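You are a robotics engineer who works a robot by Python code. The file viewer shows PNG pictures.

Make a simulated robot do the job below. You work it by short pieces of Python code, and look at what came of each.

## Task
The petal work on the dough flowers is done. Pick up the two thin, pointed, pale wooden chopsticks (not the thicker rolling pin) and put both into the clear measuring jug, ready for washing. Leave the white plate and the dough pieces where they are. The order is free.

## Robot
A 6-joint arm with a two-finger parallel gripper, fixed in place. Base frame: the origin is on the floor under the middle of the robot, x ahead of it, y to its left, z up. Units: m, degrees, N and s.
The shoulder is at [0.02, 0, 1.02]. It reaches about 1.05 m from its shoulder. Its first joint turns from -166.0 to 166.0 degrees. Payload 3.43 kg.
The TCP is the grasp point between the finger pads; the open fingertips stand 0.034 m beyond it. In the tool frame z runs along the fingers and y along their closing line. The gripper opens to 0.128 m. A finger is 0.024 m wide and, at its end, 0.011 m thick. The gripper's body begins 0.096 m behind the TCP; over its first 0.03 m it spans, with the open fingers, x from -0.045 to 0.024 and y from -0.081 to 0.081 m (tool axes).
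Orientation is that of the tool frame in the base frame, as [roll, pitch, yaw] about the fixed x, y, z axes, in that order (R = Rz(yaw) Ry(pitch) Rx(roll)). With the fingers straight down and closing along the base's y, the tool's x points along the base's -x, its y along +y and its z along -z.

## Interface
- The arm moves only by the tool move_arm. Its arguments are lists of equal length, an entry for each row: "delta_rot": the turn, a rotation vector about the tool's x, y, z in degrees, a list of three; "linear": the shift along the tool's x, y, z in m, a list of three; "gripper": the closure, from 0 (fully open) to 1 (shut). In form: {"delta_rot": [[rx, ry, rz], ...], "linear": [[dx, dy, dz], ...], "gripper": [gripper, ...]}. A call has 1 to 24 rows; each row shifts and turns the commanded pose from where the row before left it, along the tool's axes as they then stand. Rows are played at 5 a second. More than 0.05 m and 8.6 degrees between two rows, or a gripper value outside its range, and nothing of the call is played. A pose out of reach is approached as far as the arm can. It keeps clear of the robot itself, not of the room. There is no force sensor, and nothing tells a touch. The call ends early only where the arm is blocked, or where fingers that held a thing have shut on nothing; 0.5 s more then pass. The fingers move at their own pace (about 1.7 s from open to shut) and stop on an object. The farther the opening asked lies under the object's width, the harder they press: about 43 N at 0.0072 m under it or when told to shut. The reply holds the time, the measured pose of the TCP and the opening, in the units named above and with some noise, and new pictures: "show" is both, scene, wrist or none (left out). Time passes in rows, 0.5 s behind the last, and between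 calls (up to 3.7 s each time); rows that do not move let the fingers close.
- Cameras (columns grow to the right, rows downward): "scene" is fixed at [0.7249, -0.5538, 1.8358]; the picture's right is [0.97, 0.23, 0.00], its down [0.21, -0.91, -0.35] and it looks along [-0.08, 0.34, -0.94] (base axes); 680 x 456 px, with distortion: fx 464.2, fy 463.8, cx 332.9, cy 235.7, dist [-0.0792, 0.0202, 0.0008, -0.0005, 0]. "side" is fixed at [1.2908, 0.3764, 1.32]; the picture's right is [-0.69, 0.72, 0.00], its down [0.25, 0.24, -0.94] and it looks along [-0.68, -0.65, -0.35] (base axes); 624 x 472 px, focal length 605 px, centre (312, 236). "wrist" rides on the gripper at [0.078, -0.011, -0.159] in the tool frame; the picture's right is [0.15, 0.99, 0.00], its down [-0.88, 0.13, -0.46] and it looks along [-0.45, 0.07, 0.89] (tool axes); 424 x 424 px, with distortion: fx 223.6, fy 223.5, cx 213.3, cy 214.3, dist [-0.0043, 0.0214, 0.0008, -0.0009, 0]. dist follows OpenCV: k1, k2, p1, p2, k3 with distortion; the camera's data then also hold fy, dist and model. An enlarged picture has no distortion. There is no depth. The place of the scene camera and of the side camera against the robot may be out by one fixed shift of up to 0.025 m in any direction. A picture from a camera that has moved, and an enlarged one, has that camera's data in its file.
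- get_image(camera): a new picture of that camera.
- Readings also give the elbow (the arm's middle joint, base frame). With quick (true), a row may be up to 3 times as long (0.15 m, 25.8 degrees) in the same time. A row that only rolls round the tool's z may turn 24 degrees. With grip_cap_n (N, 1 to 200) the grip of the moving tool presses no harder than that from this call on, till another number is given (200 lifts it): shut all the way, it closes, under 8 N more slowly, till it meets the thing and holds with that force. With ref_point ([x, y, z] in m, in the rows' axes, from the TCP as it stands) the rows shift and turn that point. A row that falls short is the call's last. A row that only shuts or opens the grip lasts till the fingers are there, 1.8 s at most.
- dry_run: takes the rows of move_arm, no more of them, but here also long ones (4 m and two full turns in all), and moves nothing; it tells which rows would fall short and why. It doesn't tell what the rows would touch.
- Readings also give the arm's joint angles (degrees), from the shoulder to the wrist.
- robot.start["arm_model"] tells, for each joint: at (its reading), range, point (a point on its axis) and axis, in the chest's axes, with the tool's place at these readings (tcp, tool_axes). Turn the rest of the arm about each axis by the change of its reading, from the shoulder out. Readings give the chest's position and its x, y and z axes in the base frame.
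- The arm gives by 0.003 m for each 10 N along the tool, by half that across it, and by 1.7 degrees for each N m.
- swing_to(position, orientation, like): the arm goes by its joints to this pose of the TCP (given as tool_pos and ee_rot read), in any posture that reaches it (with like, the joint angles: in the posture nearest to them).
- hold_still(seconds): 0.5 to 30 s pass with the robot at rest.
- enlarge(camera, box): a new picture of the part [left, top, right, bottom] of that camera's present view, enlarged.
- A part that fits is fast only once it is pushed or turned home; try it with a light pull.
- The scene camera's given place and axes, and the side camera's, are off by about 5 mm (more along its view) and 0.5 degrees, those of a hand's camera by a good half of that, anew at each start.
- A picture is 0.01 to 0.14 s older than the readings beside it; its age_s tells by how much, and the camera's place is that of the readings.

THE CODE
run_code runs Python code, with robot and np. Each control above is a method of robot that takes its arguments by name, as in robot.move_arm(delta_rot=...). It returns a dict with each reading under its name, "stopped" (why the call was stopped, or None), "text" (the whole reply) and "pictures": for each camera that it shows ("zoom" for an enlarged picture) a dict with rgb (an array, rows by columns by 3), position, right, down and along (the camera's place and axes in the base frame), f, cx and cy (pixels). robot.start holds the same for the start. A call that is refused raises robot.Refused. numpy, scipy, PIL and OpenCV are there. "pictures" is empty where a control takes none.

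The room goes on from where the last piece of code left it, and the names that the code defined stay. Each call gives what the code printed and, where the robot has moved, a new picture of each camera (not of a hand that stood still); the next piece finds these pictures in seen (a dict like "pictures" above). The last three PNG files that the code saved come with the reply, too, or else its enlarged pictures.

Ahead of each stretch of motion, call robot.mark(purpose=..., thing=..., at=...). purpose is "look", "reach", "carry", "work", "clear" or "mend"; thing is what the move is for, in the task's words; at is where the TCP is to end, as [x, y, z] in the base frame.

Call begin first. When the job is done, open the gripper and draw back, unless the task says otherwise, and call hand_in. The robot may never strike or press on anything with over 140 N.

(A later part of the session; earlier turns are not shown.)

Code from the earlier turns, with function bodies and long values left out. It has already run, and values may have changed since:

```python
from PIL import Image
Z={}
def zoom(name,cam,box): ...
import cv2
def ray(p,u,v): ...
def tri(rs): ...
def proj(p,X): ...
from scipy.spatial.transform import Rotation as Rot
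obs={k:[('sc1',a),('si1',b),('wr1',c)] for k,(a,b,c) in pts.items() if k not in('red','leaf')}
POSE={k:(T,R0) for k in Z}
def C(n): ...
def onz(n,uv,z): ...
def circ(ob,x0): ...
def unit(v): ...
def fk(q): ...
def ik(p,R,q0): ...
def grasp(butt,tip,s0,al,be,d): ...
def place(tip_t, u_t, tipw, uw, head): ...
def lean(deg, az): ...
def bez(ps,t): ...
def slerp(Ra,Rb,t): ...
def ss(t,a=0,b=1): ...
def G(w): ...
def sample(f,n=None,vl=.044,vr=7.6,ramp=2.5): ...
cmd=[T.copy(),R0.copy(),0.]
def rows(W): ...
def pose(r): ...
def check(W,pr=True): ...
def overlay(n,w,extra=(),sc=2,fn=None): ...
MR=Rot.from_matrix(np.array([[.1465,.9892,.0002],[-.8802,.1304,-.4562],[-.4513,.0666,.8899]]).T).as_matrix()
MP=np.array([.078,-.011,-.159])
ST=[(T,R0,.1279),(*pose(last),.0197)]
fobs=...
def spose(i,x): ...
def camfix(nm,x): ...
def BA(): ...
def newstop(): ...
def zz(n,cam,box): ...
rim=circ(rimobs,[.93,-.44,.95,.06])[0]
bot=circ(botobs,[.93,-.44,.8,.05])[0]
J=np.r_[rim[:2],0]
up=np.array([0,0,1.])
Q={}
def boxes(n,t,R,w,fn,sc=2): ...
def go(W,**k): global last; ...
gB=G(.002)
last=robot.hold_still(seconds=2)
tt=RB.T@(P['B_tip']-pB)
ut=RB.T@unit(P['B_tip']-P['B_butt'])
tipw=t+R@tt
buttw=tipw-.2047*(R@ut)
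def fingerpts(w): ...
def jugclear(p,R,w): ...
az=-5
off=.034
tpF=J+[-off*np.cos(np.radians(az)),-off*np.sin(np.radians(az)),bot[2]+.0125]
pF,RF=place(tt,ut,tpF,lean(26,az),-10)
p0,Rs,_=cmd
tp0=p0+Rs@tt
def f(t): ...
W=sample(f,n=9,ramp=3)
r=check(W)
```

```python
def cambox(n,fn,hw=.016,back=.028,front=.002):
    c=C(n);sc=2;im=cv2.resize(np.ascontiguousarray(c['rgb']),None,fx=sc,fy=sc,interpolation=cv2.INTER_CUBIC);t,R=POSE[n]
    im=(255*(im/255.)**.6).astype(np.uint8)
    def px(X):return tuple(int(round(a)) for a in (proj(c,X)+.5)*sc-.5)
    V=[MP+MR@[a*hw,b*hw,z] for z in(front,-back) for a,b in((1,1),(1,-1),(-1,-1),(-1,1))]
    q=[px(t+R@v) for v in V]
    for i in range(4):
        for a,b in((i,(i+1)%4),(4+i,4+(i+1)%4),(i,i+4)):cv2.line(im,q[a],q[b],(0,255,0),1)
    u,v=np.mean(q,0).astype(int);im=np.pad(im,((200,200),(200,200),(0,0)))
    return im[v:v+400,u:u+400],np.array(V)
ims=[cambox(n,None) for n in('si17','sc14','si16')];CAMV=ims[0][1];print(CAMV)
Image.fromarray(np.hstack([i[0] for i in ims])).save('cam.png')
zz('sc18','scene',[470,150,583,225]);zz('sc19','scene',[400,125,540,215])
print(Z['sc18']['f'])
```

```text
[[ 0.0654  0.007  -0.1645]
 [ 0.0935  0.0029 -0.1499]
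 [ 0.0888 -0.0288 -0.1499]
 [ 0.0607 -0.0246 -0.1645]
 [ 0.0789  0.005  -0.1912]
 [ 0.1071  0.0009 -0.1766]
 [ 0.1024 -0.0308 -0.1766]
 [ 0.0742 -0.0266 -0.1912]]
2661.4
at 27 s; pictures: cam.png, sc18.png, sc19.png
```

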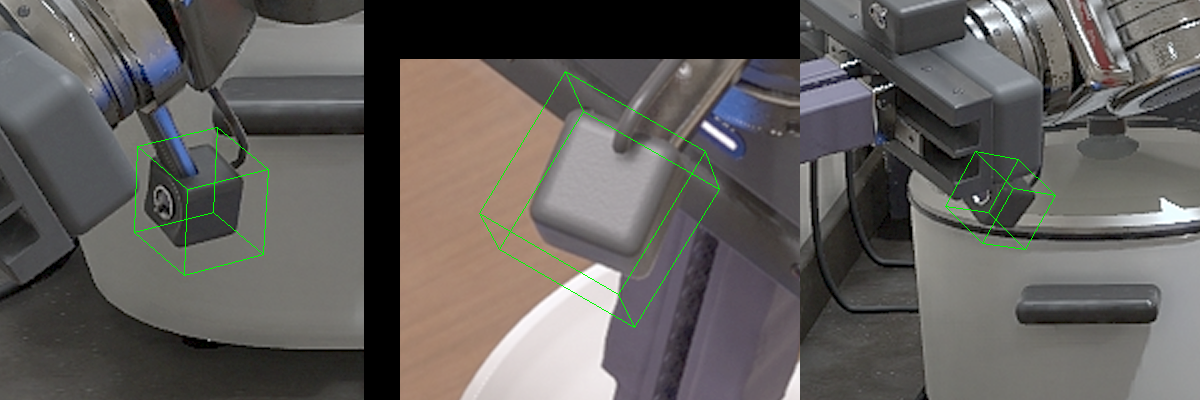

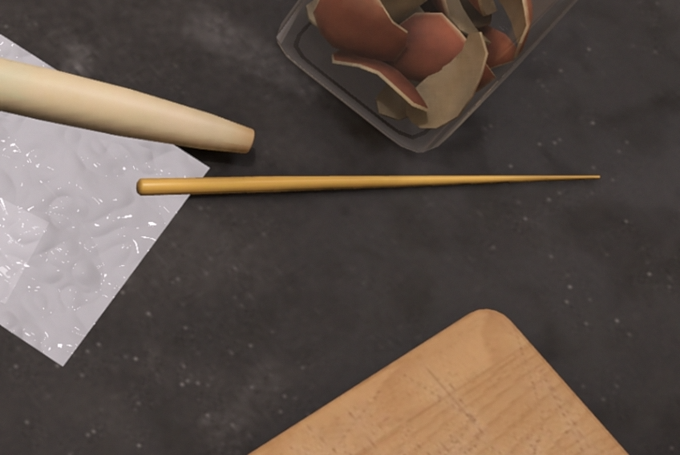

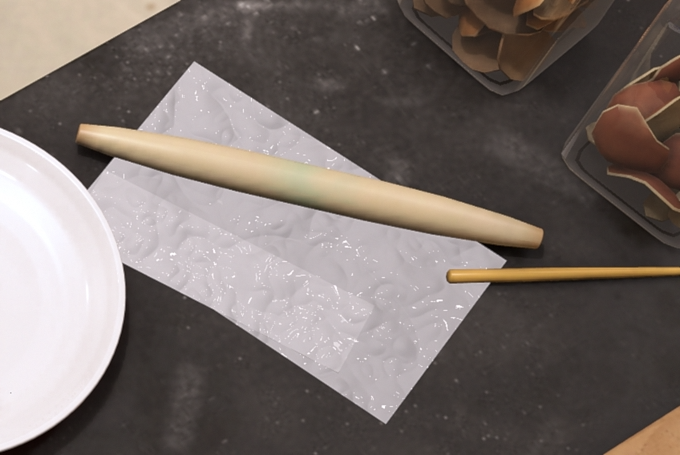

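```python
pin1=onz('sc18',(252,141),.811);pin0=onz('sc19',(78,134),.811);print(pin0,pin1)
def pinclear(p,R,w):
    o=[]
    for s in(-1,1):
        for z in np.linspace(-.05,.034,43):
            hx,th=(.012,.011) if z>.006 else (.013,.018)
            for x in np.linspace(-hx,hx,9):o.append([x,s*(w/2+th),z])
    X=p+np.array(o)@R.T;u=unit(pin1-pin0);L=np.linalg.norm(pin1-pin0)
    s=np.clip((X-pin0)@u,0,L);d=np.linalg.norm(X-pin0-np.outer(s,u),axis=1)
    return (d-np.interp(np.minimum(s,L-s),[0,.03,.06,.12],[.0062,.0088,.01,.0105])).min()
def pinch(b,t,s0,th,d):
    u=unit(t-b);h=unit([u[0],u[1],0]);a=np.radians(th)
    z=h*np.cos(a)-up*np.sin(a);x=-h*np.sin(a)-up*np.cos(a);R=np.c_[x,np.cross(z,x),z]
    return b+u*s0-up*d-R@[.012,0,.034],R
for s0 in(.008,.012,.018):
    for th in(32,34,36,38):
        p,R=pinch(Q['butt'],Q['tip'],s0,th,.003);q,e=ik(p,R,[0,80,0,25,10,20,-20])
        V=p+CAMV@R.T;print(s0,th,p,q.round(),round(e,4),'cam',V[V[:,2].argmin()],'pin',round(pinclear(p,R,.014),4))
```

```text
[0.81   0.1109 0.811 ] [1.0602 0.1034 0.811 ]
0.008 32 [1.0019 0.0701 0.8295] [ -1.  74.   0.  40.  54.  14. -60.] 0.0 cam [0.8302 0.028  0.8296] pin 0.0006
0.008 34 [1.0028 0.0703 0.8302] [ -1.  75.   0.  37.  42.  17. -48.] 0.0 cam [0.8313 0.0282 0.8365] pin 0.0005
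0.008 36 [1.0038 0.0706 0.831 ] [ -1.  76.   0.  33.  33.  20. -39.] 0.0 cam [0.8326 0.0286 0.8434] pin 0.0003
0.008 38 [1.0048 0.0709 0.8317] [ -2.  78.   0.  28.  26.  24. -32.] 0.0 cam [0.8342 0.029  0.8503] pin 0.0001
0.012 32 [1.0057 0.0711 0.8294] [ -1.  75.   0.  38.  50.  15. -56.] 0.0 cam [0.8341 0.029  0.8296] pin -0.0004
0.012 34 [1.0067 0.0714 0.8302] [ -1.  76.   0.  34.  39.  18. -45.] 0.0 cam [0.8352 0.0293 0.8365] pin -0.0005
0.012 36 [1.0077 0.0716 0.8309] [ -1.  78.   0.  30.  30.  22. -36.] 0.0 cam [0.8365 0.0296 0.8434] pin -0.0006
0.012 38 [1.0087 0.0719 0.8316] [ -2.  80.   0.  24.  24.  26. -30.] 0.0 cam [0.838  0.03   0.8502] pin -0.0007
0.018 32 [1.0115 0.0726 0.8294] [ -1.  77.   0.  34.  44.  16. -50.] 0.0 cam [0.8399 0.0305 0.8295] pin -0.0016
0.018 34 [1.0125 0.0729 0.8301] [ -1.  79.   0.  30.  34.  20. -40.] 0.0 cam [0.841  0.0308 0.8364] pin -0.0017
0.018 36 [1.0135 0.0731 0.8309] [ -2.  81.   0.  24.  27.  24. -32.] 0.0 cam [0.8423 0.0311 0.8433] pin -0.0018
0.018 38 [1.0145 0.0734 0.8316] [ -2.  87.   0.  11.  20.  32. -25.] 0.001 cam [0.8438 0.0315 0.8501] pin -0.0019
at 27 s; pictures: none, as the robot has not moved
```

```python
pP,RP=pinch(Q['butt'],Q['tip'],.010,35,.003);hA=unit(np.r_[(Q['tip']-Q['butt'])[:2],0]);lf=np.cross(up,hA)
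preP=pP+.016*up-.006*hA-.002*lf
p0,Rs,g0=cmd
W=sample(lambda t:(bez([p0,p0+[-.035,.005,.12],np.array([.965,-.15,.99]),preP+[-.005,-.02,.06],preP],t),slerp(Rs,RP,ss(t,0,.92)),g0+(G(.014)-g0)*(t>.5)),vl=.04,ramp=3)
check(W)
for a,B,g in W:V=a+CAMV@B.T;print(a+B@[.012,0,.034],round(jugclear(a,B,.017),3),V[V[:,2].argmin()])
```

```text
[ 0.924 -0.441  0.951] [ 30.  71.   0.  32.  51.  22. -60.] 0.0 0.007 0.0 0.87
[ 0.919 -0.435  0.969] [ 30.  68.   0.  36.  52.  22. -61.] 0.0 0.019 0.3 0.87
[ 0.917 -0.412  0.991] [ 29.  63.   0.  41.  53.  22. -63.] 0.0 0.032 1.3 0.87
[ 0.92  -0.374  1.001] [ 27.  60.   0.  46.  54.  21. -64.] 0.0 0.039 2.0 0.87
[ 0.925 -0.335  1.003] [ 25.  58.   0.  49.  54.  21. -64.] 0.0 0.039 2.2 0.87
[ 0.931 -0.297  1.001] [ 22.  56.   0.  52.  54.  20. -64.] 0.0 0.039 2.2 0.87
[ 0.938 -0.259  0.995] [ 20.  56.   0.  53.  54.  20. -64.] 0.0 0.039 2.2 0.87
[ 0.945 -0.221  0.987] [ 17.  56.   0.  54.  53.  19. -63.] 0.0 0.039 2.2 0.87
[ 0.952 -0.184  0.978] [ 15.  56.   0.  54.  52.  19. -62.] 0.0 0.039 2.1 0.87
[ 0.959 -0.147  0.967] [ 13.  57.   0.  54.  51.  19. -60.] 0.0 0.039 2.1 0.89
[ 0.966 -0.11   0.955] [ 10.  58.   0.  53.  49.  19. -59.] 0.0 0.039 2.1 0.89
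[ 0.973 -0.074  0.941] [  8.  60.   0.  51.  48.  19. -56.] 0.0 0.039 2.0 0.89
[ 0.98  -0.039  0.926] [  6.  62.   0.  49.  45.  20. -54.] 0.0 0.039 1.9 0.89
[ 0.987 -0.005  0.909] [  4.  65.   0.  46.  43.  20. -51.] 0.0 0.039 1.7 0.89
[0.993 0.028 0.888] [  2.  68.   0.  43.  41.  20. -48.] 0.0 0.039 1.4 0.89
[0.997 0.053 0.868] [ -0.  71.   0.  40.  38.  19. -45.] 0.0 0.033 0.6 0.89
[0.999 0.065 0.853] [ -1.  72.   0.  38.  38.  19. -44.] 0.0 0.019 0.0 0.89
[1.    0.068 0.847] [ -1.  73.   0.  38.  38.  18. -44.] 0.0 0.007 0.0 0.89
18 every row is in reach
[ 0.9484 -0.4469  0.9259] 0.01 [ 0.7211 -0.4058  0.9323]
[ 0.944  -0.4407  0.9438] 0.021 [ 0.7166 -0.4006  0.9506]
[ 0.9416 -0.4163  0.9649] 0.018 [ 0.7135 -0.3809  0.9736]
[ 0.9443 -0.3781  0.9751] 0.029 [ 0.7452 -0.3517  0.9866]
[ 0.9494 -0.3384  0.9768] 0.042 [ 0.7496 -0.3192  0.9909]
[ 0.9554 -0.299   0.9738] 0.072 [ 0.7553 -0.2869  0.9907]
[ 0.9618 -0.2599  0.9679] 0.104 [ 0.7616 -0.255   0.9875]
[ 0.9685 -0.2213  0.96  ] 0.138 [ 0.7685 -0.2234  0.9822]
[ 0.9752 -0.1831  0.9503] 0.174 [ 0.7757 -0.1923  0.9752]
[ 0.9819 -0.1453  0.9391] 0.208 [ 0.7832 -0.1615  0.9666]
[ 0.9885 -0.108   0.9265] 0.241 [ 0.7909 -0.1309  0.9565]
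[ 0.995  -0.0713  0.9126] 0.272 [ 0.7986 -0.1007  0.9449]
[ 1.0013 -0.0352  0.897 ] 0.303 [ 0.8063 -0.0707  0.9315]
[ 1.0073 -0.      0.8795] 0.334 [ 0.8138 -0.0411  0.916 ]
[1.013  0.0335 0.8592] 0.366 [ 0.8208 -0.0121  0.8973]
[1.0174 0.0585 0.8386] 0.39 [0.8257 0.0112 0.8773]
[1.0197 0.0703 0.8232] 0.401 [0.828  0.0229 0.8619]
[1.0202 0.0728 0.8173] 0.404 [0.8286 0.0255 0.856 ]
at 27 s; pictures: scene, wrist, side
```

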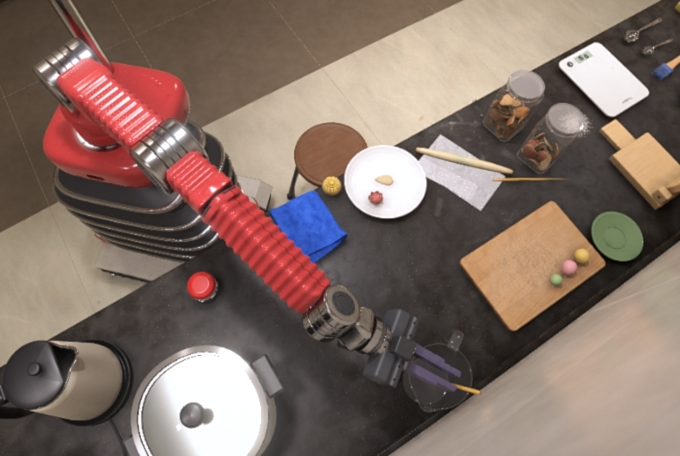

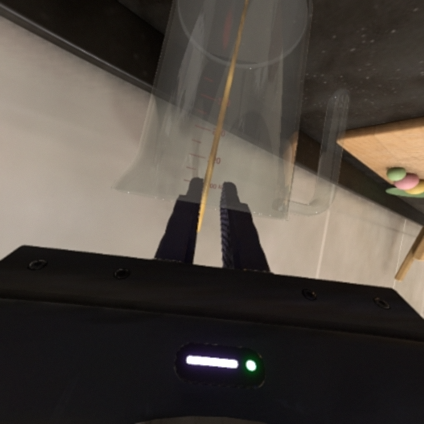

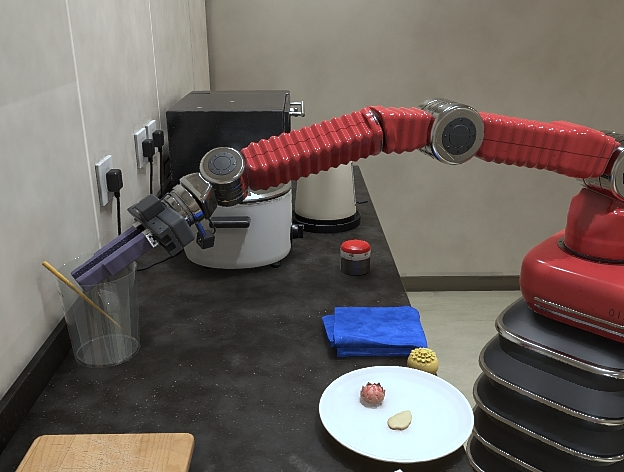

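```python
gO=G(.0135)
W=sample(lambda t:(bez([p0,p0+[-.035,0,.14],np.array([.965,-.15,.985]),preP+[-.005,-.02,.06],preP],t),slerp(Rs,RP,ss(t,0,.92)),gO if t>.5 else g0),vl=.04,ramp=3)
robot.mark(purpose='mend',thing='fallen chopstick',at=pP.tolist())
go(W)
zz('sc20','scene',[450,140,563,215]);zz('wr20','wrist',[178,135,250,207]);zz('wr21','wrist',[120,70,320,270])
```

```text
time_s: 31.3
tool_pos: [1.0018, 0.0673, 0.8465]
ee_rot: [-179.9, 54.9, -165.3]
opening: 0.0137
joint angles: [-1.1, 72.8, 0.0, 38.3, 37.5, 18.1, -44.0]
elbow: [0.4094, 0.0067, 1.1008]
joints allow a turn about the tool's z of: [210.0, -130.0]
chest position: [-0.0001, -0.0005, 1.0183]
chest axes: [[1.0, 0.0, -0.0006], [0.0, 1.0, 0.0], [0.0006, 0.0, 1.0]]
err [ 0.0018 -0.0002 -0.0001] [-0.0809  0.0821 -0.105 ]
at 31 s; pictures: scene, wrist, side, sc20.png, wr20.png, wr21.png
```

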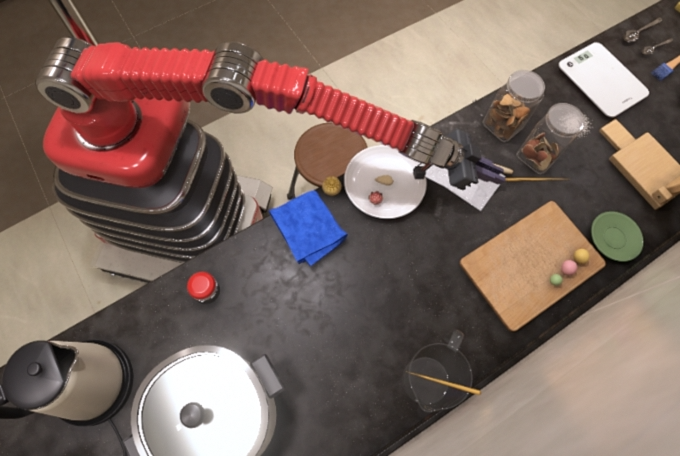

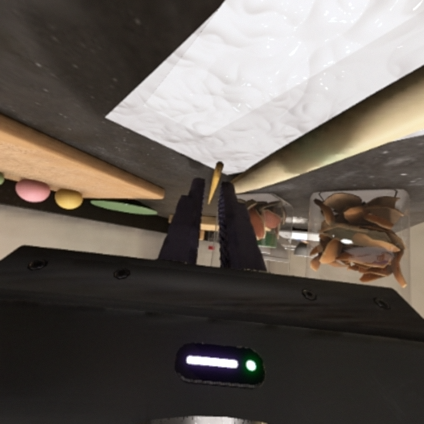

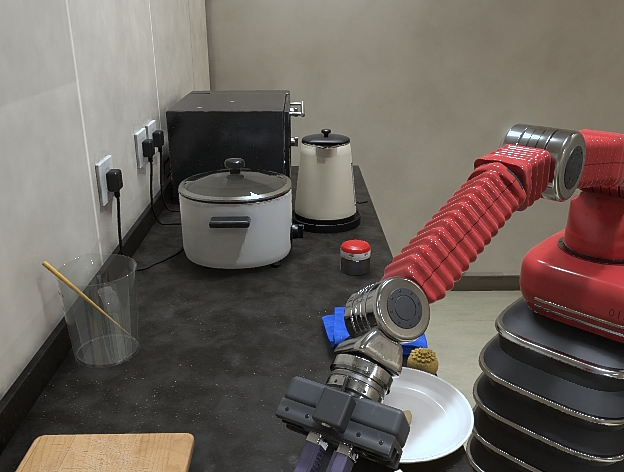

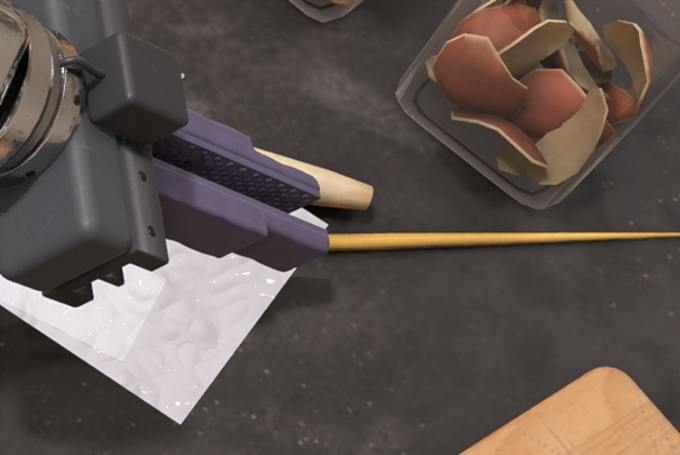

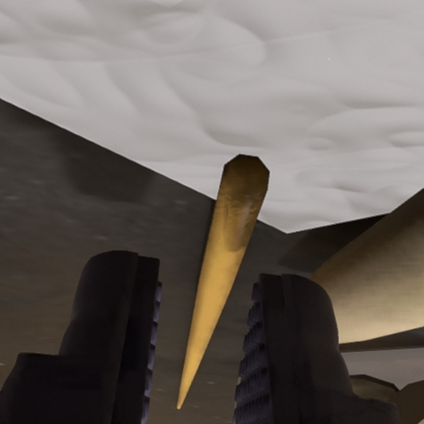

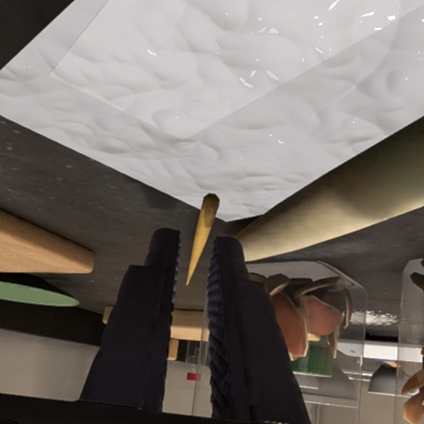

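```python
obs['F_butt']=[('sc18',(139.5,187)),('wr11',(287,153)),('wr20',(246,177))]
obs['F_tip']=[('sc18',(600,176.5)),('wr11',(74,261.5)),('wr20',(179,408.5))]
obs['paper1']=[('sc18',(209.5,167)),('wr11',(256.5,180)),('wr20',(286.5,232.5))]
obs['paper2']=[('sc18',(63.5,365.5)),('wr11',(214.5,28.5))]
fobs+=[('wr20',(160,259),1,-1,0),('wr20',(260,273),1,1,0),('sc20',(329,233),-1,-1,0),('sc20',(320,198),-1,1,0),('sc20',(289,212),1,1,0)]
CX,P=BA()
t,R,w=spose(len(ST)-1,CX);print(t,cmd[0])
corner=t+R@[.012,0,.034];print('corner',corner)
for k in('F_butt','F_tip','paper1','paper2'):d=P[k]-corner;print(k,round(d@hA,4),round(d@lf,4),round(d[2],4))
```

```text
A_butt sc1 [0.7 0.8]; A_butt si1 [-0.6 -0.3]; A_butt wr1 [-0.2 -0.2]; A_butt wr9 [0.2 0.6]; [0.6778 0.0834 0.8272]
A_tip sc1 [0.5 0.2]; A_tip si1 [ 0.3 -0.1]; A_tip wr1 [ 0.4 -0.7]; A_tip wr8 [ 0.  -0.3]; [ 0.6981 -0.1205  0.8258]
B_butt sc1 [0.6 0.4]; B_butt si1 [ 0.2 -0.7]; B_butt wr1 [-1.6 -0.6]; B_butt wr7 [-0.4  1.1]; [0.7434 0.0599 0.8082]
B_tip sc1 [ 0.3 -0.4]; B_tip si1 [-0.7 -0.6]; B_tip wr1 [ 0.2 -0.9]; B_tip wr8 [-0.3  0.2]; [ 0.6453 -0.1186  0.8323]
yel sc1 [-0.2 -0. ]; yel si1 [0.4 1.2]; yel wr1 [0.7 0.1]; yel wr8 [ 0.7 -1.2]; [ 0.6228 -0.0428  0.835 ]
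speck sc4 [ 0.3 -0.5]; speck si4 [-0.3  0. ]; speck wr6 [-0.3 -0.7]; [ 0.4815 -0.2381  0.7986]
timer sc4 [-0.8  0. ]; timer si4 [0.7 0.6]; timer wr6 [-0.7  1.3]; [ 0.4024 -0.3618  0.8582]
c1 sc4 [-0.2 -0.6]; c1 si4 [-0.3  0.2]; c1 wr6 [-0.5 -0.1]; [ 0.6221 -0.253   0.8151]
c2 sc4 [-0.6 -0.4]; c2 si4 [-0.5  0.2]; c2 wr6 [0.  0.3]; [ 0.5892 -0.2522  0.8215]
F_butt sc18 [-0.6 -1.7]; F_butt wr11 [-1.3  0.1]; F_butt wr20 [-0.2 -0.4]; [1.0157 0.074  0.805 ]
F_tip sc18 [ 0.3 -0.5]; F_tip wr11 [ 0.8 -0.1]; F_tip wr20 [-0.5 -0.2]; [1.2136 0.1271 0.8011]
paper1 sc18 [0.5 0. ]; paper1 wr11 [1.1 0.1]; paper1 wr20 [-0.3 -0. ]; [1.0463 0.0928 0.8006]
paper2 sc18 [0.  0.2]; paper2 wr11 [0.2 0.2]; [ 0.9946 -0.0169  0.8001]
wr4 [0.6 0.5]; wr4 [ 0.6 -2.3]; wr5 [0.  0.2]; wr5 [-0.3 -0.5]; si3 [ 0.3 -0.3]; si3 [-0.1 -0.4]; si3 [-0.1 -0.1]; sc3 [0.1 0.2]; sc3 [-0.4  0.8]; sc3 [-0.1  0.5]; wr9 [-0.5  0.8]; wr9 [1.1 0.9]; sc7 [ 1.  -1.1]; sc7 [0.3 1.2]; sc7 [-1.9 -0.6]; si7 [0.5 0.5]; wr20 [-0.6  0.4]; wr20 [0.5 0.8]; sc20 [ 2.7 -3.2]; sc20 [ 5.8 -0.7]; sc20 [-9.8  7.5]; [[ 0.0156  0.0052  0.0023]
 [-0.0014 -0.0006 -0.    ]
 [ 0.0033 -0.0031 -0.0013]
 [ 0.0025  0.0009  0.0002]
 [ 0.0022 -0.0037  0.0018]
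 [-0.0049  0.0024  0.0017]
 [ 0.0052  0.0076  0.0012]
 [-0.0004  0.0009 -0.0002]
 [-0.0002 -0.0002 -0.0005]
 [-0.0013  0.0013 -0.0002]
 [-0.      0.0001  0.0005]
 [ 0.0001  0.0002  0.0004]
 [ 0.     -0.      0.    ]
 [-0.     -0.      0.    ]
 [-0.0001  0.0002  0.    ]
 [ 0.0004  0.0002  0.0006]
 [-0.     -0.      0.    ]
 [-0.      0.     -0.    ]
 [ 0.      0.      0.    ]
 [ 0.      0.     -0.    ]
 [ 0.     -0.     -0.    ]
 [-0.     -0.     -0.    ]
 [-0.      0.      0.    ]
 [ 0.      0.      0.    ]
 [-0.     -0.     -0.    ]
 [ 0.      0.      0.    ]
 [-0.     -0.     -0.    ]
 [ 0.     -0.      0.    ]
 [ 0.0002 -0.0002 -0.0001]
 [ 0.     -0.0001 -0.0005]] 43.38159923390372
[1.002  0.0671 0.8464] [1.     0.0675 0.8466]
corner [1.0223 0.0723 0.8171]
F_butt -0.006 0.0033 -0.0121
F_tip 0.1989 0.0043 -0.016
paper1 0.0284 0.0137 -0.0164
paper2 -0.0495 -0.0793 -0.017
at 31 s; pictures: none, as the robot has not moved
```

```python
fobs=fobs[:-3]
p0,Rs,g0=cmd
pP=p0-.0152*up+.002*lf+.004*hA
W=[(p0+(pP-p0)*k,Rs,g0) for k in(.25,.65,.9,1)]
go(W)
zz('sc22','scene',[450,140,563,215]);zz('wr22','wrist',[188,155,244,211])
im=Z['wr22']['rgb'];Image.fromarray(cv2.resize((255*(im/255.)**.55).astype(np.uint8),None,fx=2,fy=2,interpolation=cv2.INTER_CUBIC)).save('wr22.png')
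```

```text
time_s: 32.4
tool_pos: [1.0042, 0.071, 0.8313]
ee_rot: [-179.9, 55.0, -165.2]
opening: 0.0137
joint angles: [-1.4, 75.1, 0.0, 35.9, 36.7, 18.2, -43.0]
elbow: [0.414, 0.0104, 1.0828]
joints allow a turn about the tool's z of: [210.0, -130.0]
chest position: [-0.0001, -0.0005, 1.0183]
chest axes: [[1.0, 0.0, -0.0006], [0.0, 1.0, 0.0], [0.0006, 0.0, 1.0]]
err [ 0.0009  0.0005 -0.0001] [-0.0555 -0.0146 -0.0051]
at 32 s; pictures: scene, wrist, side, sc22.png, wr22.png
```

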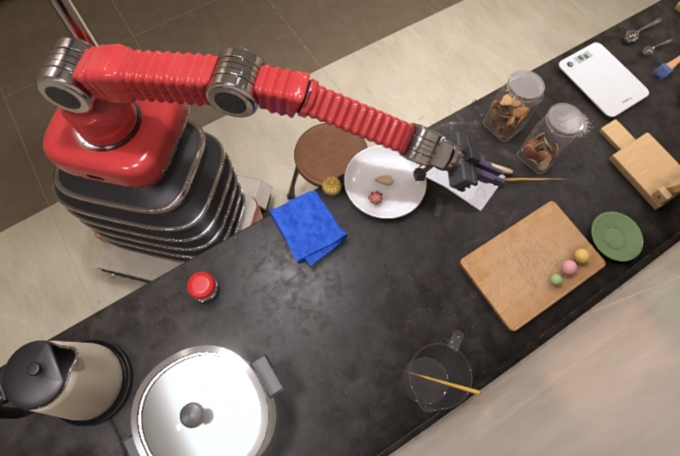

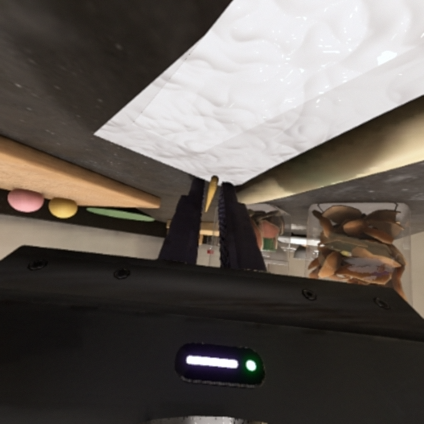

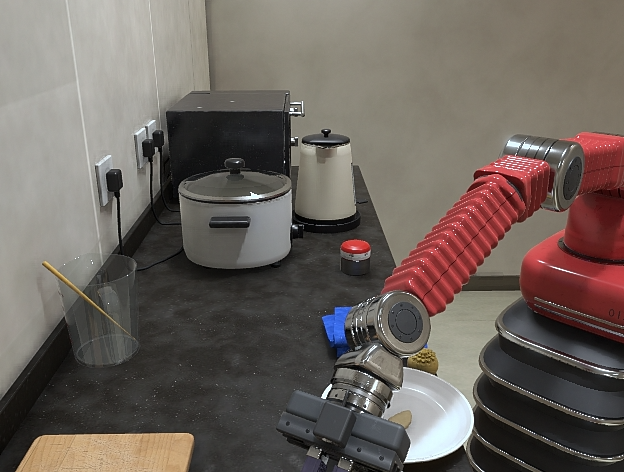

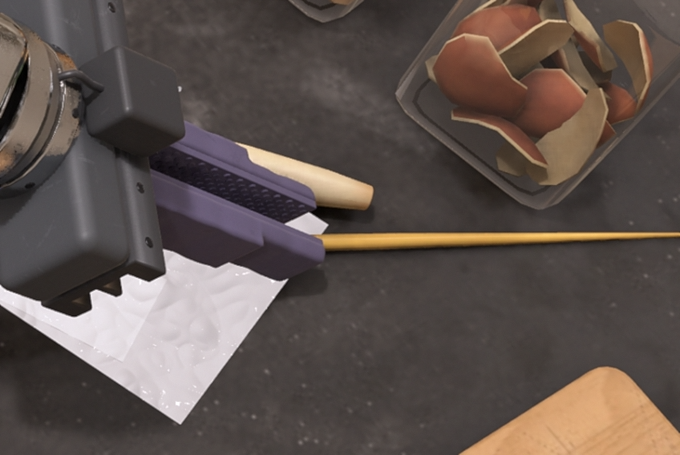

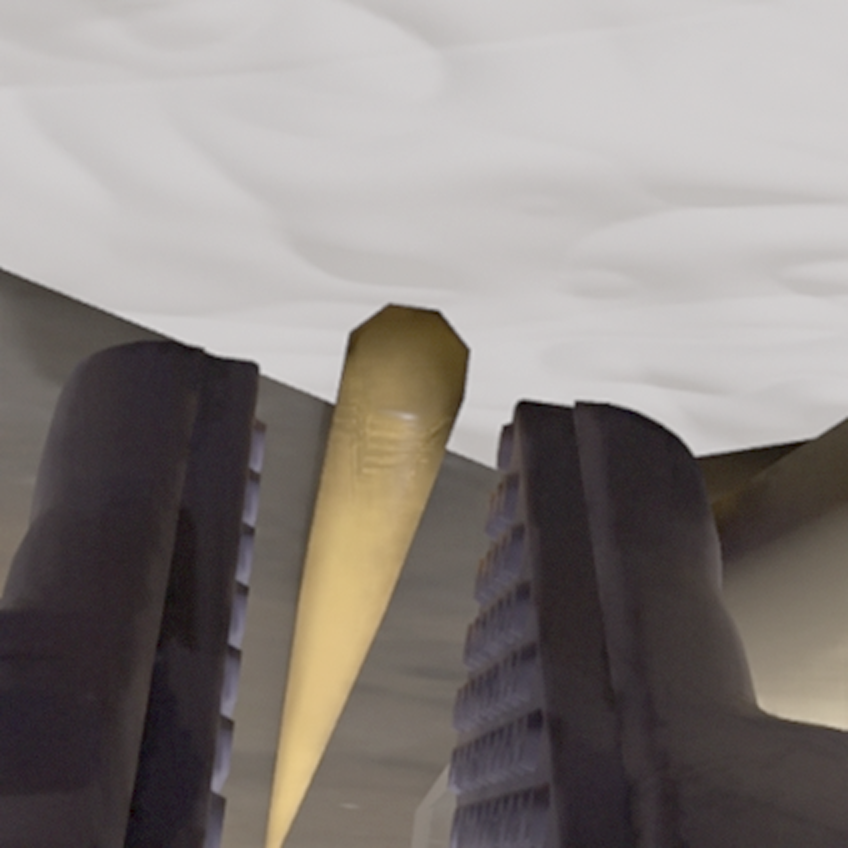

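```python
p0,Rs,g0=cmd
pP=p0-.0008*up+.0005*lf;gP=G(.0035)
W=[(pP,Rs,g0),(pP,Rs,gP),(pP,Rs,gP)]
go(W)
zz('sc23','scene',[470,150,583,225]);zz('wr23','wrist',[188,155,244,211])
def bright(n):im=Z[n]['rgb'];Image.fromarray(cv2.resize((255*(im/255.)**.55).astype(np.uint8),None,fx=2,fy=2,interpolation=cv2.INTER_CUBIC)).save(n+'.png')
bright('wr23')
```

```text
time_s: 33.5
tool_pos: [1.0038, 0.0719, 0.8313]
ee_rot: [-179.9, 55.0, -165.2]
opening: 0.0058
joint angles: [-1.5, 75.0, 0.0, 36.1, 37.1, 18.0, -43.4]
elbow: [0.414, 0.0104, 1.0828]
joints allow a turn about the tool's z of: [210.0, -130.0]
chest position: [-0.0001, -0.0005, 1.0183]
chest axes: [[1.0, 0.0, -0.0006], [0.0, 1.0, 0.0], [0.0006, 0.0, 1.0]]
err [0.0006 0.001  0.0007] [-0.0555 -0.0146 -0.0051]
at 33 s; pictures: scene, wrist, side, sc23.png, wr23.png
```

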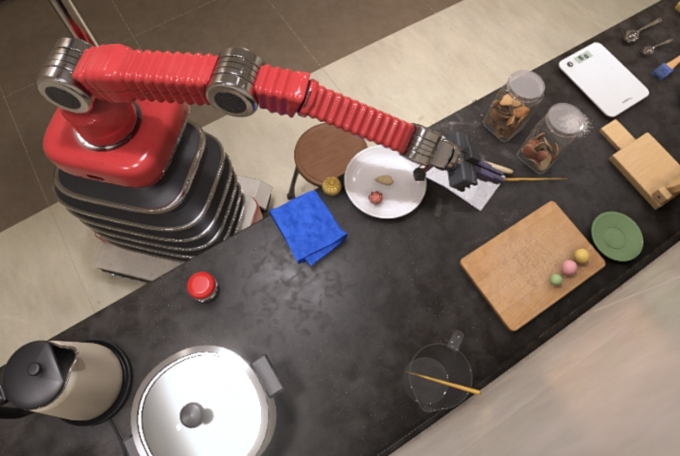

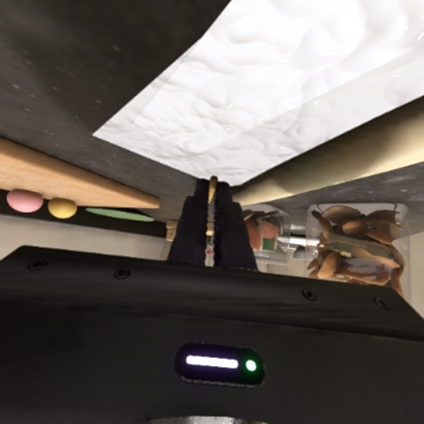

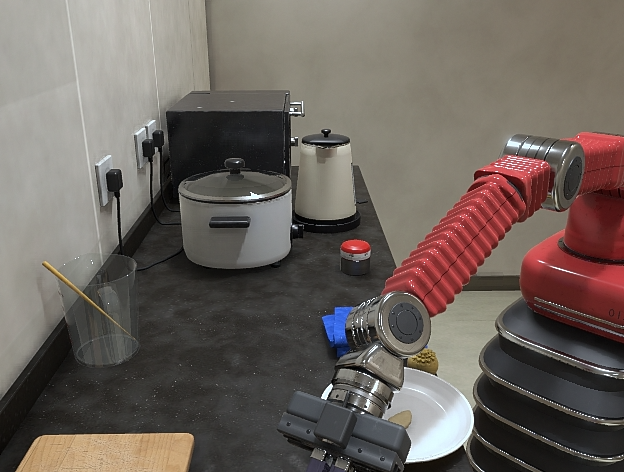

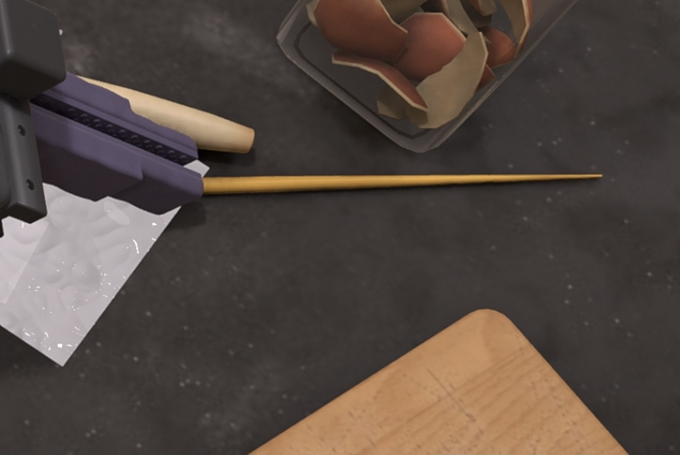

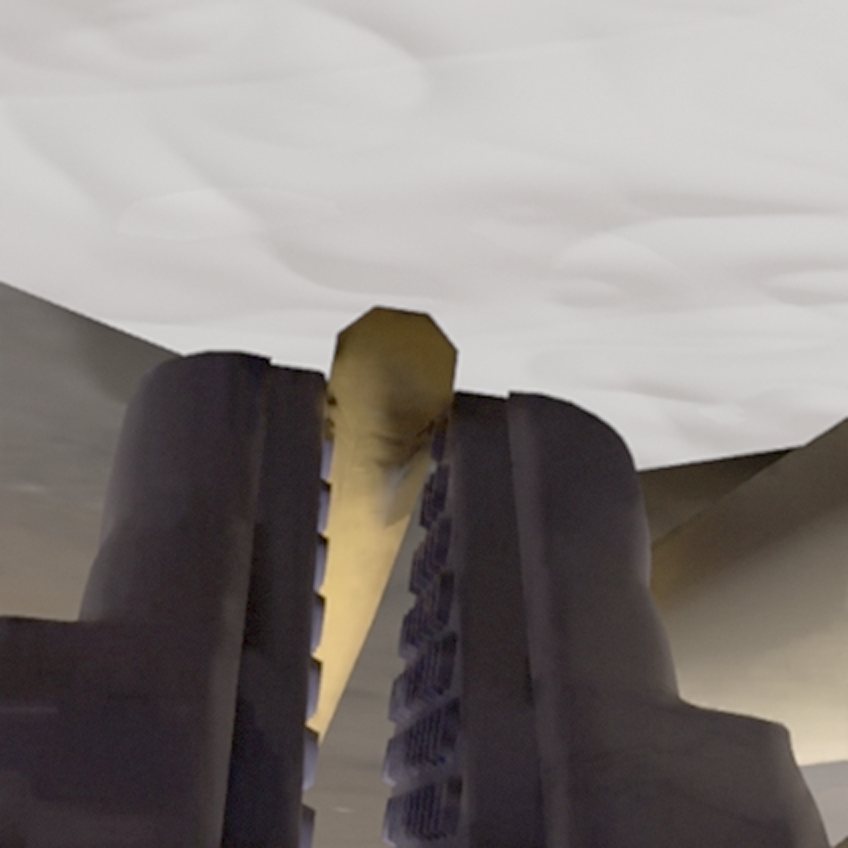

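```python
p0,Rs,g0=cmd
Gt=np.array([.012,0,.034])+Rs.T@(up*.002);G0=p0+Rs@Gt
def f(t):
    b=.216*t;dz=.004*ss(b,0,.012)+.027*ss(b,.0,.155)-.0035*ss(b,.185,.216)
    a=np.arcsin(max(0,dz-.0015)/.196);R=Rot.from_rotvec(lf*a).as_matrix()@Rs
    return G0-b*hA+dz*up-R@Gt,R,gP
W=sample(f,n=16,ramp=4.5)
r=check(W);assert 'every row is in reach' in r['text']
robot.mark(purpose='mend',thing='fallen chopstick',at=W[-1][0].tolist())
go(W)
zz('sc24','scene',[385,140,520,225]);zz('si24','side',[310,360,460,472]);zz('wr24','wrist',[168,135,264,231]);bright('wr24')
```

```text
[1.001 0.07  0.831] [ -1.  75.   0.  37.  38.  18. -44.] 0.0 0.002 0.0 0.97
[0.996 0.069 0.834] [ -1.  73.   0.  39.  39.  17. -46.] 0.0 0.006 0.5 0.97
[0.986 0.066 0.836] [ -1.  71.   0.  44.  42.  16. -49.] 0.0 0.01 0.6 0.97
[0.972 0.063 0.838] [ -1.  67.   0.  50.  48.  15. -55.] 0.0 0.015 0.6 0.97
[0.955 0.058 0.843] [ -1.  64.   0.  56.  52.  14. -59.] 0.0 0.019 1.1 0.97
[0.937 0.054 0.848] [ -0.  60.   0.  61.  53.  14. -61.] 0.0 0.019 1.4 0.97
[0.92  0.049 0.853] [ -0.  57.   0.  66.  53.  14. -61.] 0.0 0.019 1.4 0.97
[0.902 0.044 0.858] [  0.  55.   0.  70.  52.  14. -62.] 0.0 0.019 1.3 0.97
[0.884 0.04  0.862] [  1.  52.   0.  74.  54.  14. -63.] 0.0 0.019 1.1 0.97
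[0.866 0.035 0.864] [  1.  49.   0.  78.  58.  13. -68.] 0.0 0.019 0.6 0.97
[0.848 0.03  0.864] [  1.  47.   0.  83.  66.  13. -77.] 0.0 0.019 0.1 0.97
[0.83  0.025 0.864] [  2.  45.   0.  87.  75.  12. -86.] 0.0 0.019 0.0 0.97
[0.816 0.022 0.863] [  2.  43.   0.  90.  85.  12. -97.] 0.0 0.015 0.4 0.97
[0.806 0.019 0.861] [   3.   42.    0.   93.   94.   13. -106.] 0.0 0.01 0.5 0.97
[0.8   0.018 0.861] [   3.   42.    0.   94.   98.   13. -110.] 0.0 0.006 0.2 0.97
[0.798 0.017 0.861] [   3.   41.    0.   95.   99.   13. -111.] 0.0 0.002 0.0 0.97
16 every row is in reach
time_s: 36.9
tool_pos: [0.7983, 0.0176, 0.8617]
ee_rot: [179.9, 47.4, -165.6]
opening: 0.006
joint angles: [2.7, 41.0, 0.0, 94.9, 98.8, 12.6, -110.8]
elbow: [0.3114, -0.0127, 1.295]
joints allow a turn about the tool's z of: [280.0, -60.0]
chest position: [-0.0002, -0.0005, 1.0183]
chest axes: [[1.0, 0.0, -0.0005], [0.0, 1.0, 0.0], [0.0005, 0.0, 1.0]]
err [0.0003 0.0006 0.0011] [ 0.0713 -0.0052 -0.2495]
at 37 s; pictures: scene, wrist, side, sc24.png, si24.png, wr24.png
```

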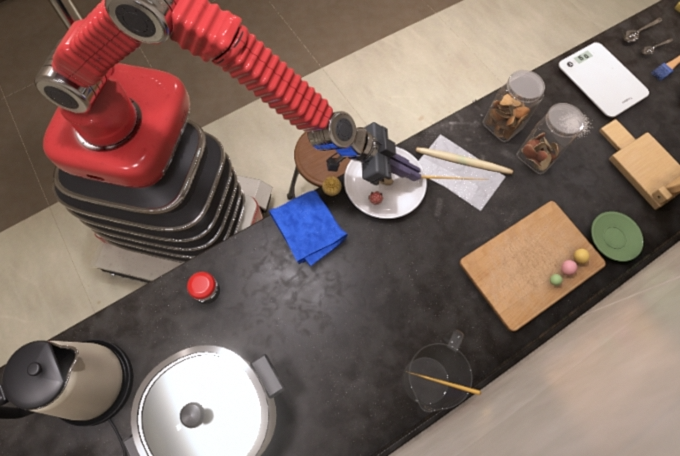

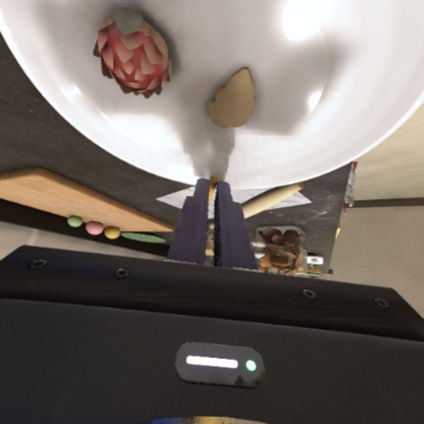

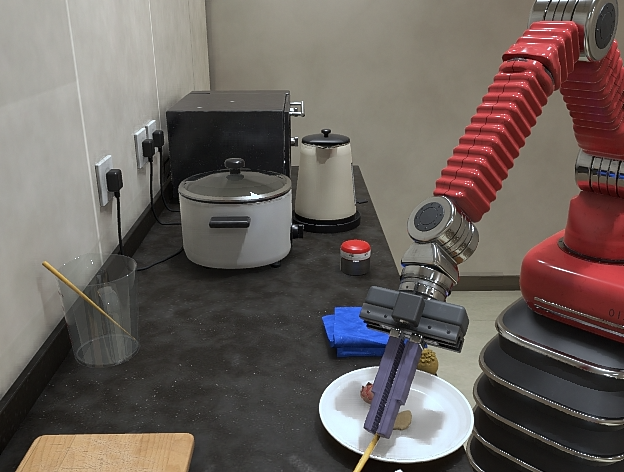

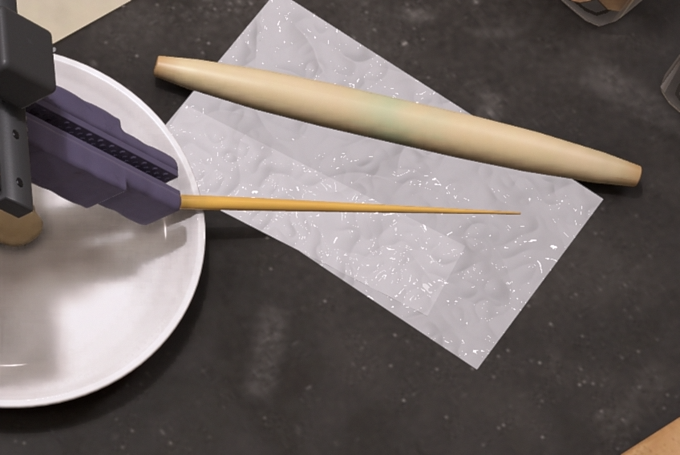

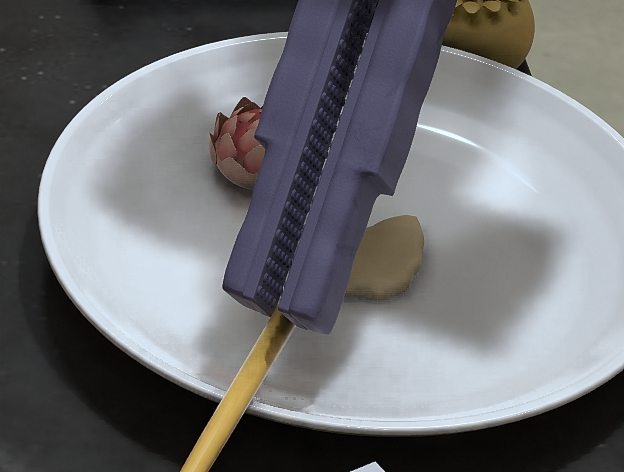

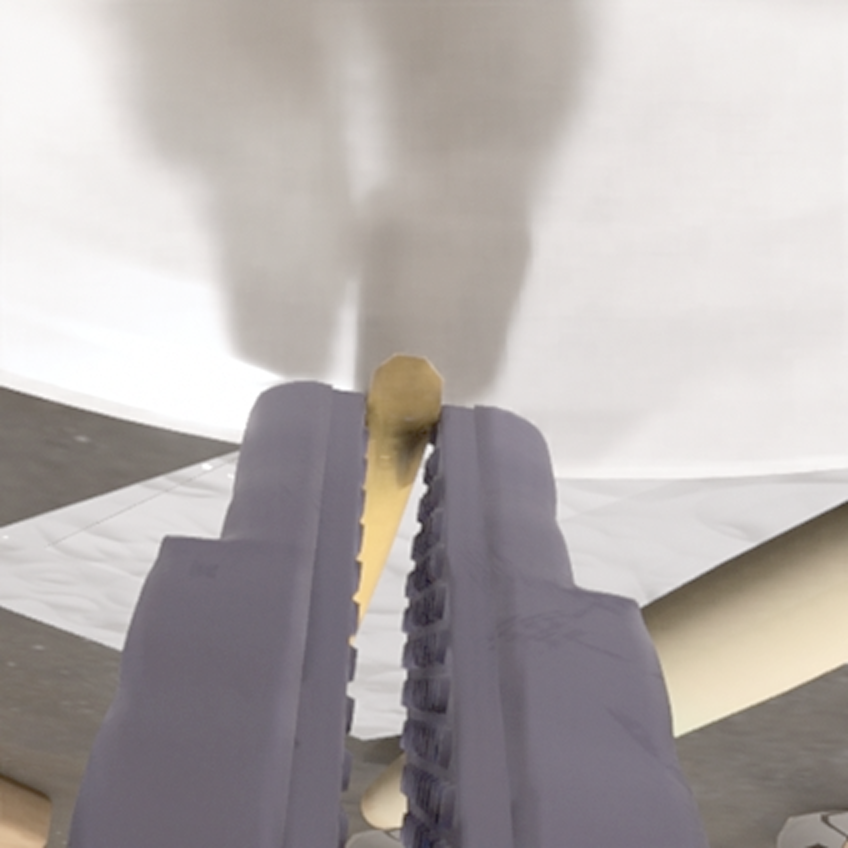

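```python
def plane(n,a,b):
    o,d=ray(C(n),*a);_,e=ray(C(n),*b);return o,unit(np.cross(d,e))
def hit(pl,n,uv):
    o,d=ray(C(n),*uv);return o+d*((pl[0]-o)@pl[1])/(d@pl[1])
plate=circ([('sc1',[(380,70),(201,220),(571,245),(390,401),(520,127),(270,360)]),('si1',[(37,268),(100,168),(230,131),(400,158),(533,310),(470,405),(320,442)])],[.73,0,.82,.1])[0];print(plate)
pl=plane('sc24',(185,202),(520,213))
for uv in((268,345),(235,403),(195,468)):
    X=hit(pl,'si24',uv);print(X,np.linalg.norm(X[:2]-plate[:2]))
print(onz('sc24',(520,213),.802))
```

```text
[ 0.749  -0.0012  0.8223  0.1012]
[0.8265 0.024  0.8291] 0.08145351394749832
[0.8491 0.0302 0.826 ] 0.10491219988882518
[0.8744 0.0366 0.8233] 0.1309320364983821
[1.0052 0.0738 0.802 ]
at 37 s; pictures: none, as the robot has not moved
```

```python
p0,Rs,g0=cmd
go([(p0,Rs,G(.02))])
zz('sc25','scene',[385,140,520,225]);zz('si25','side',[310,360,460,472]);zz('wr25','wrist',[168,135,264,231])
```

```text
time_s: 37.7
tool_pos: [0.7979, 0.0173, 0.8617]
ee_rot: [179.9, 47.3, -165.6]
opening: 0.0201
joint angles: [2.7, 41.0, 0.0, 95.0, 98.7, 12.6, -110.7]
elbow: [0.3114, -0.0127, 1.295]
joints allow a turn about the tool's z of: [280.0, -60.0]
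chest position: [-0.0002, -0.0005, 1.0183]
chest axes: [[1.0, 0.0, -0.0005], [0.0, 1.0, 0.0], [0.0005, 0.0, 1.0]]
err [-0.0001  0.0003  0.0011] [ 0.0462  0.0916 -0.2496]
at 38 s; pictures: scene, wrist, side, sc25.png, si25.png, wr25.png
```

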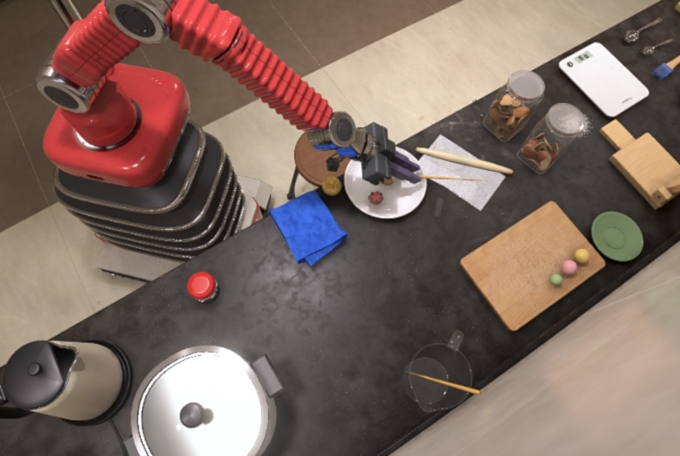

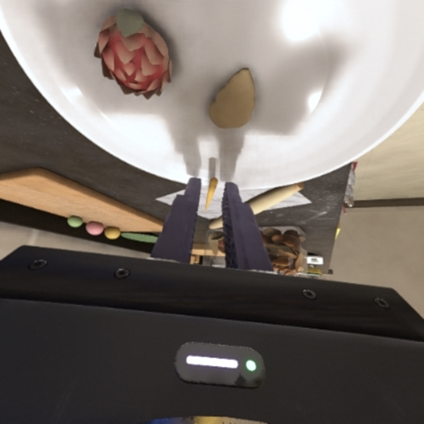

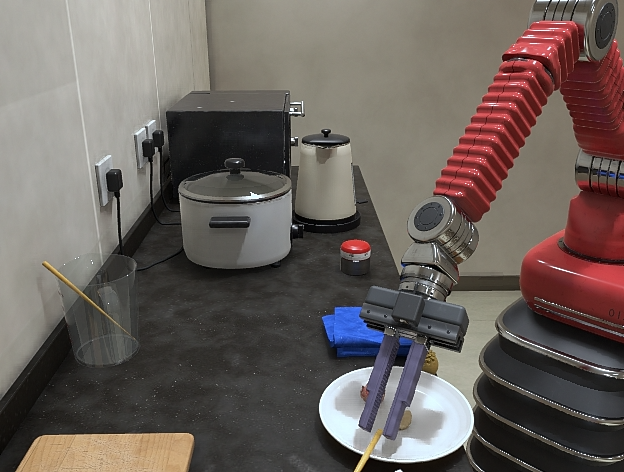

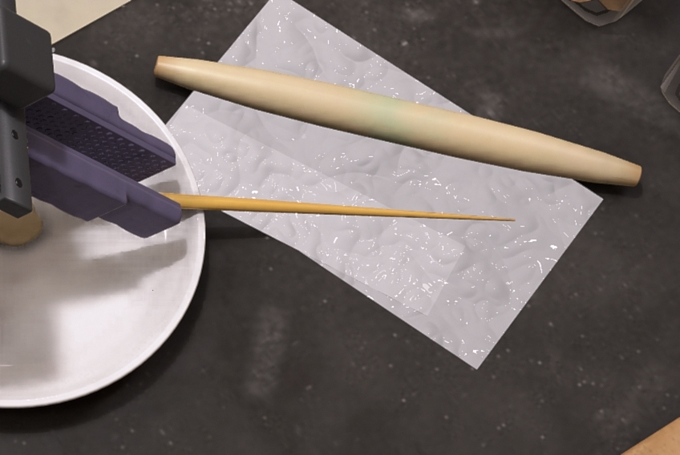

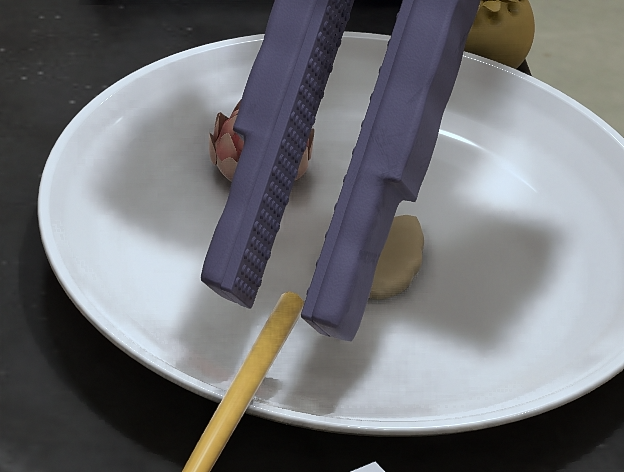

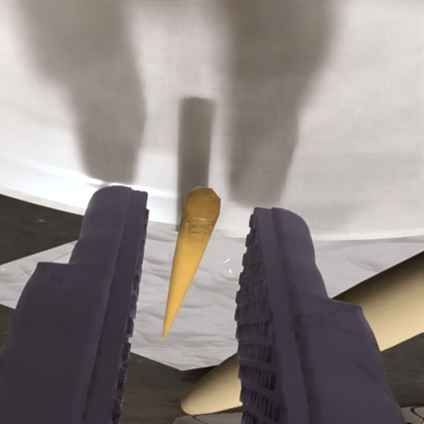

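```python
Ab,e1=tri([ray(C('si25'),292,297),ray(C('wr25'),202.5,204)]);At,e2=tri([ray(C('sc25'),515.5,220),ray(C('wr25'),163,338)])
print(Ab,e1,At,e2,np.linalg.norm(At-Ab))
zz('sc26','scene',[390,320,500,425]);zz('si26','side',[25,235,170,380])
uA=unit(At-Ab)
pR,RR=pinch(Ab,At,0,72,0)
Gt=np.array([0,0,.034-.0115]);pR=Ab+.071*uA-RR@Gt
qR,e=ik(pR,RR,[0,60,0,50,10,50,-20]);print(pR,qR,e,'corners',pR+RR@[.012,0,.034],pR+RR@[-.012,0,.034],'pin',pinclear(pR,RR,.02))
tt=RR.T@(At-pR);ut=RR.T@uA;print(tt,ut)
```

```text
[0.8093 0.0198 0.8337] [0.0005, 0.0005] [1.0036 0.0704 0.8013] [0.0006, 0.0006] 0.2033645964367511
[0.8704 0.0357 0.8438] [ -1.2325  65.2377   0.      40.1478   4.8682  57.1778 -15.3698] 7.374374647342269e-13 corners [0.8695 0.0355 0.8077] [0.8916 0.0412 0.8152] pin 0.037100106624939885
[-0.1178  0.      0.0829] [-0.8896  0.      0.4567]
at 38 s; pictures: sc26.png, si26.png
```

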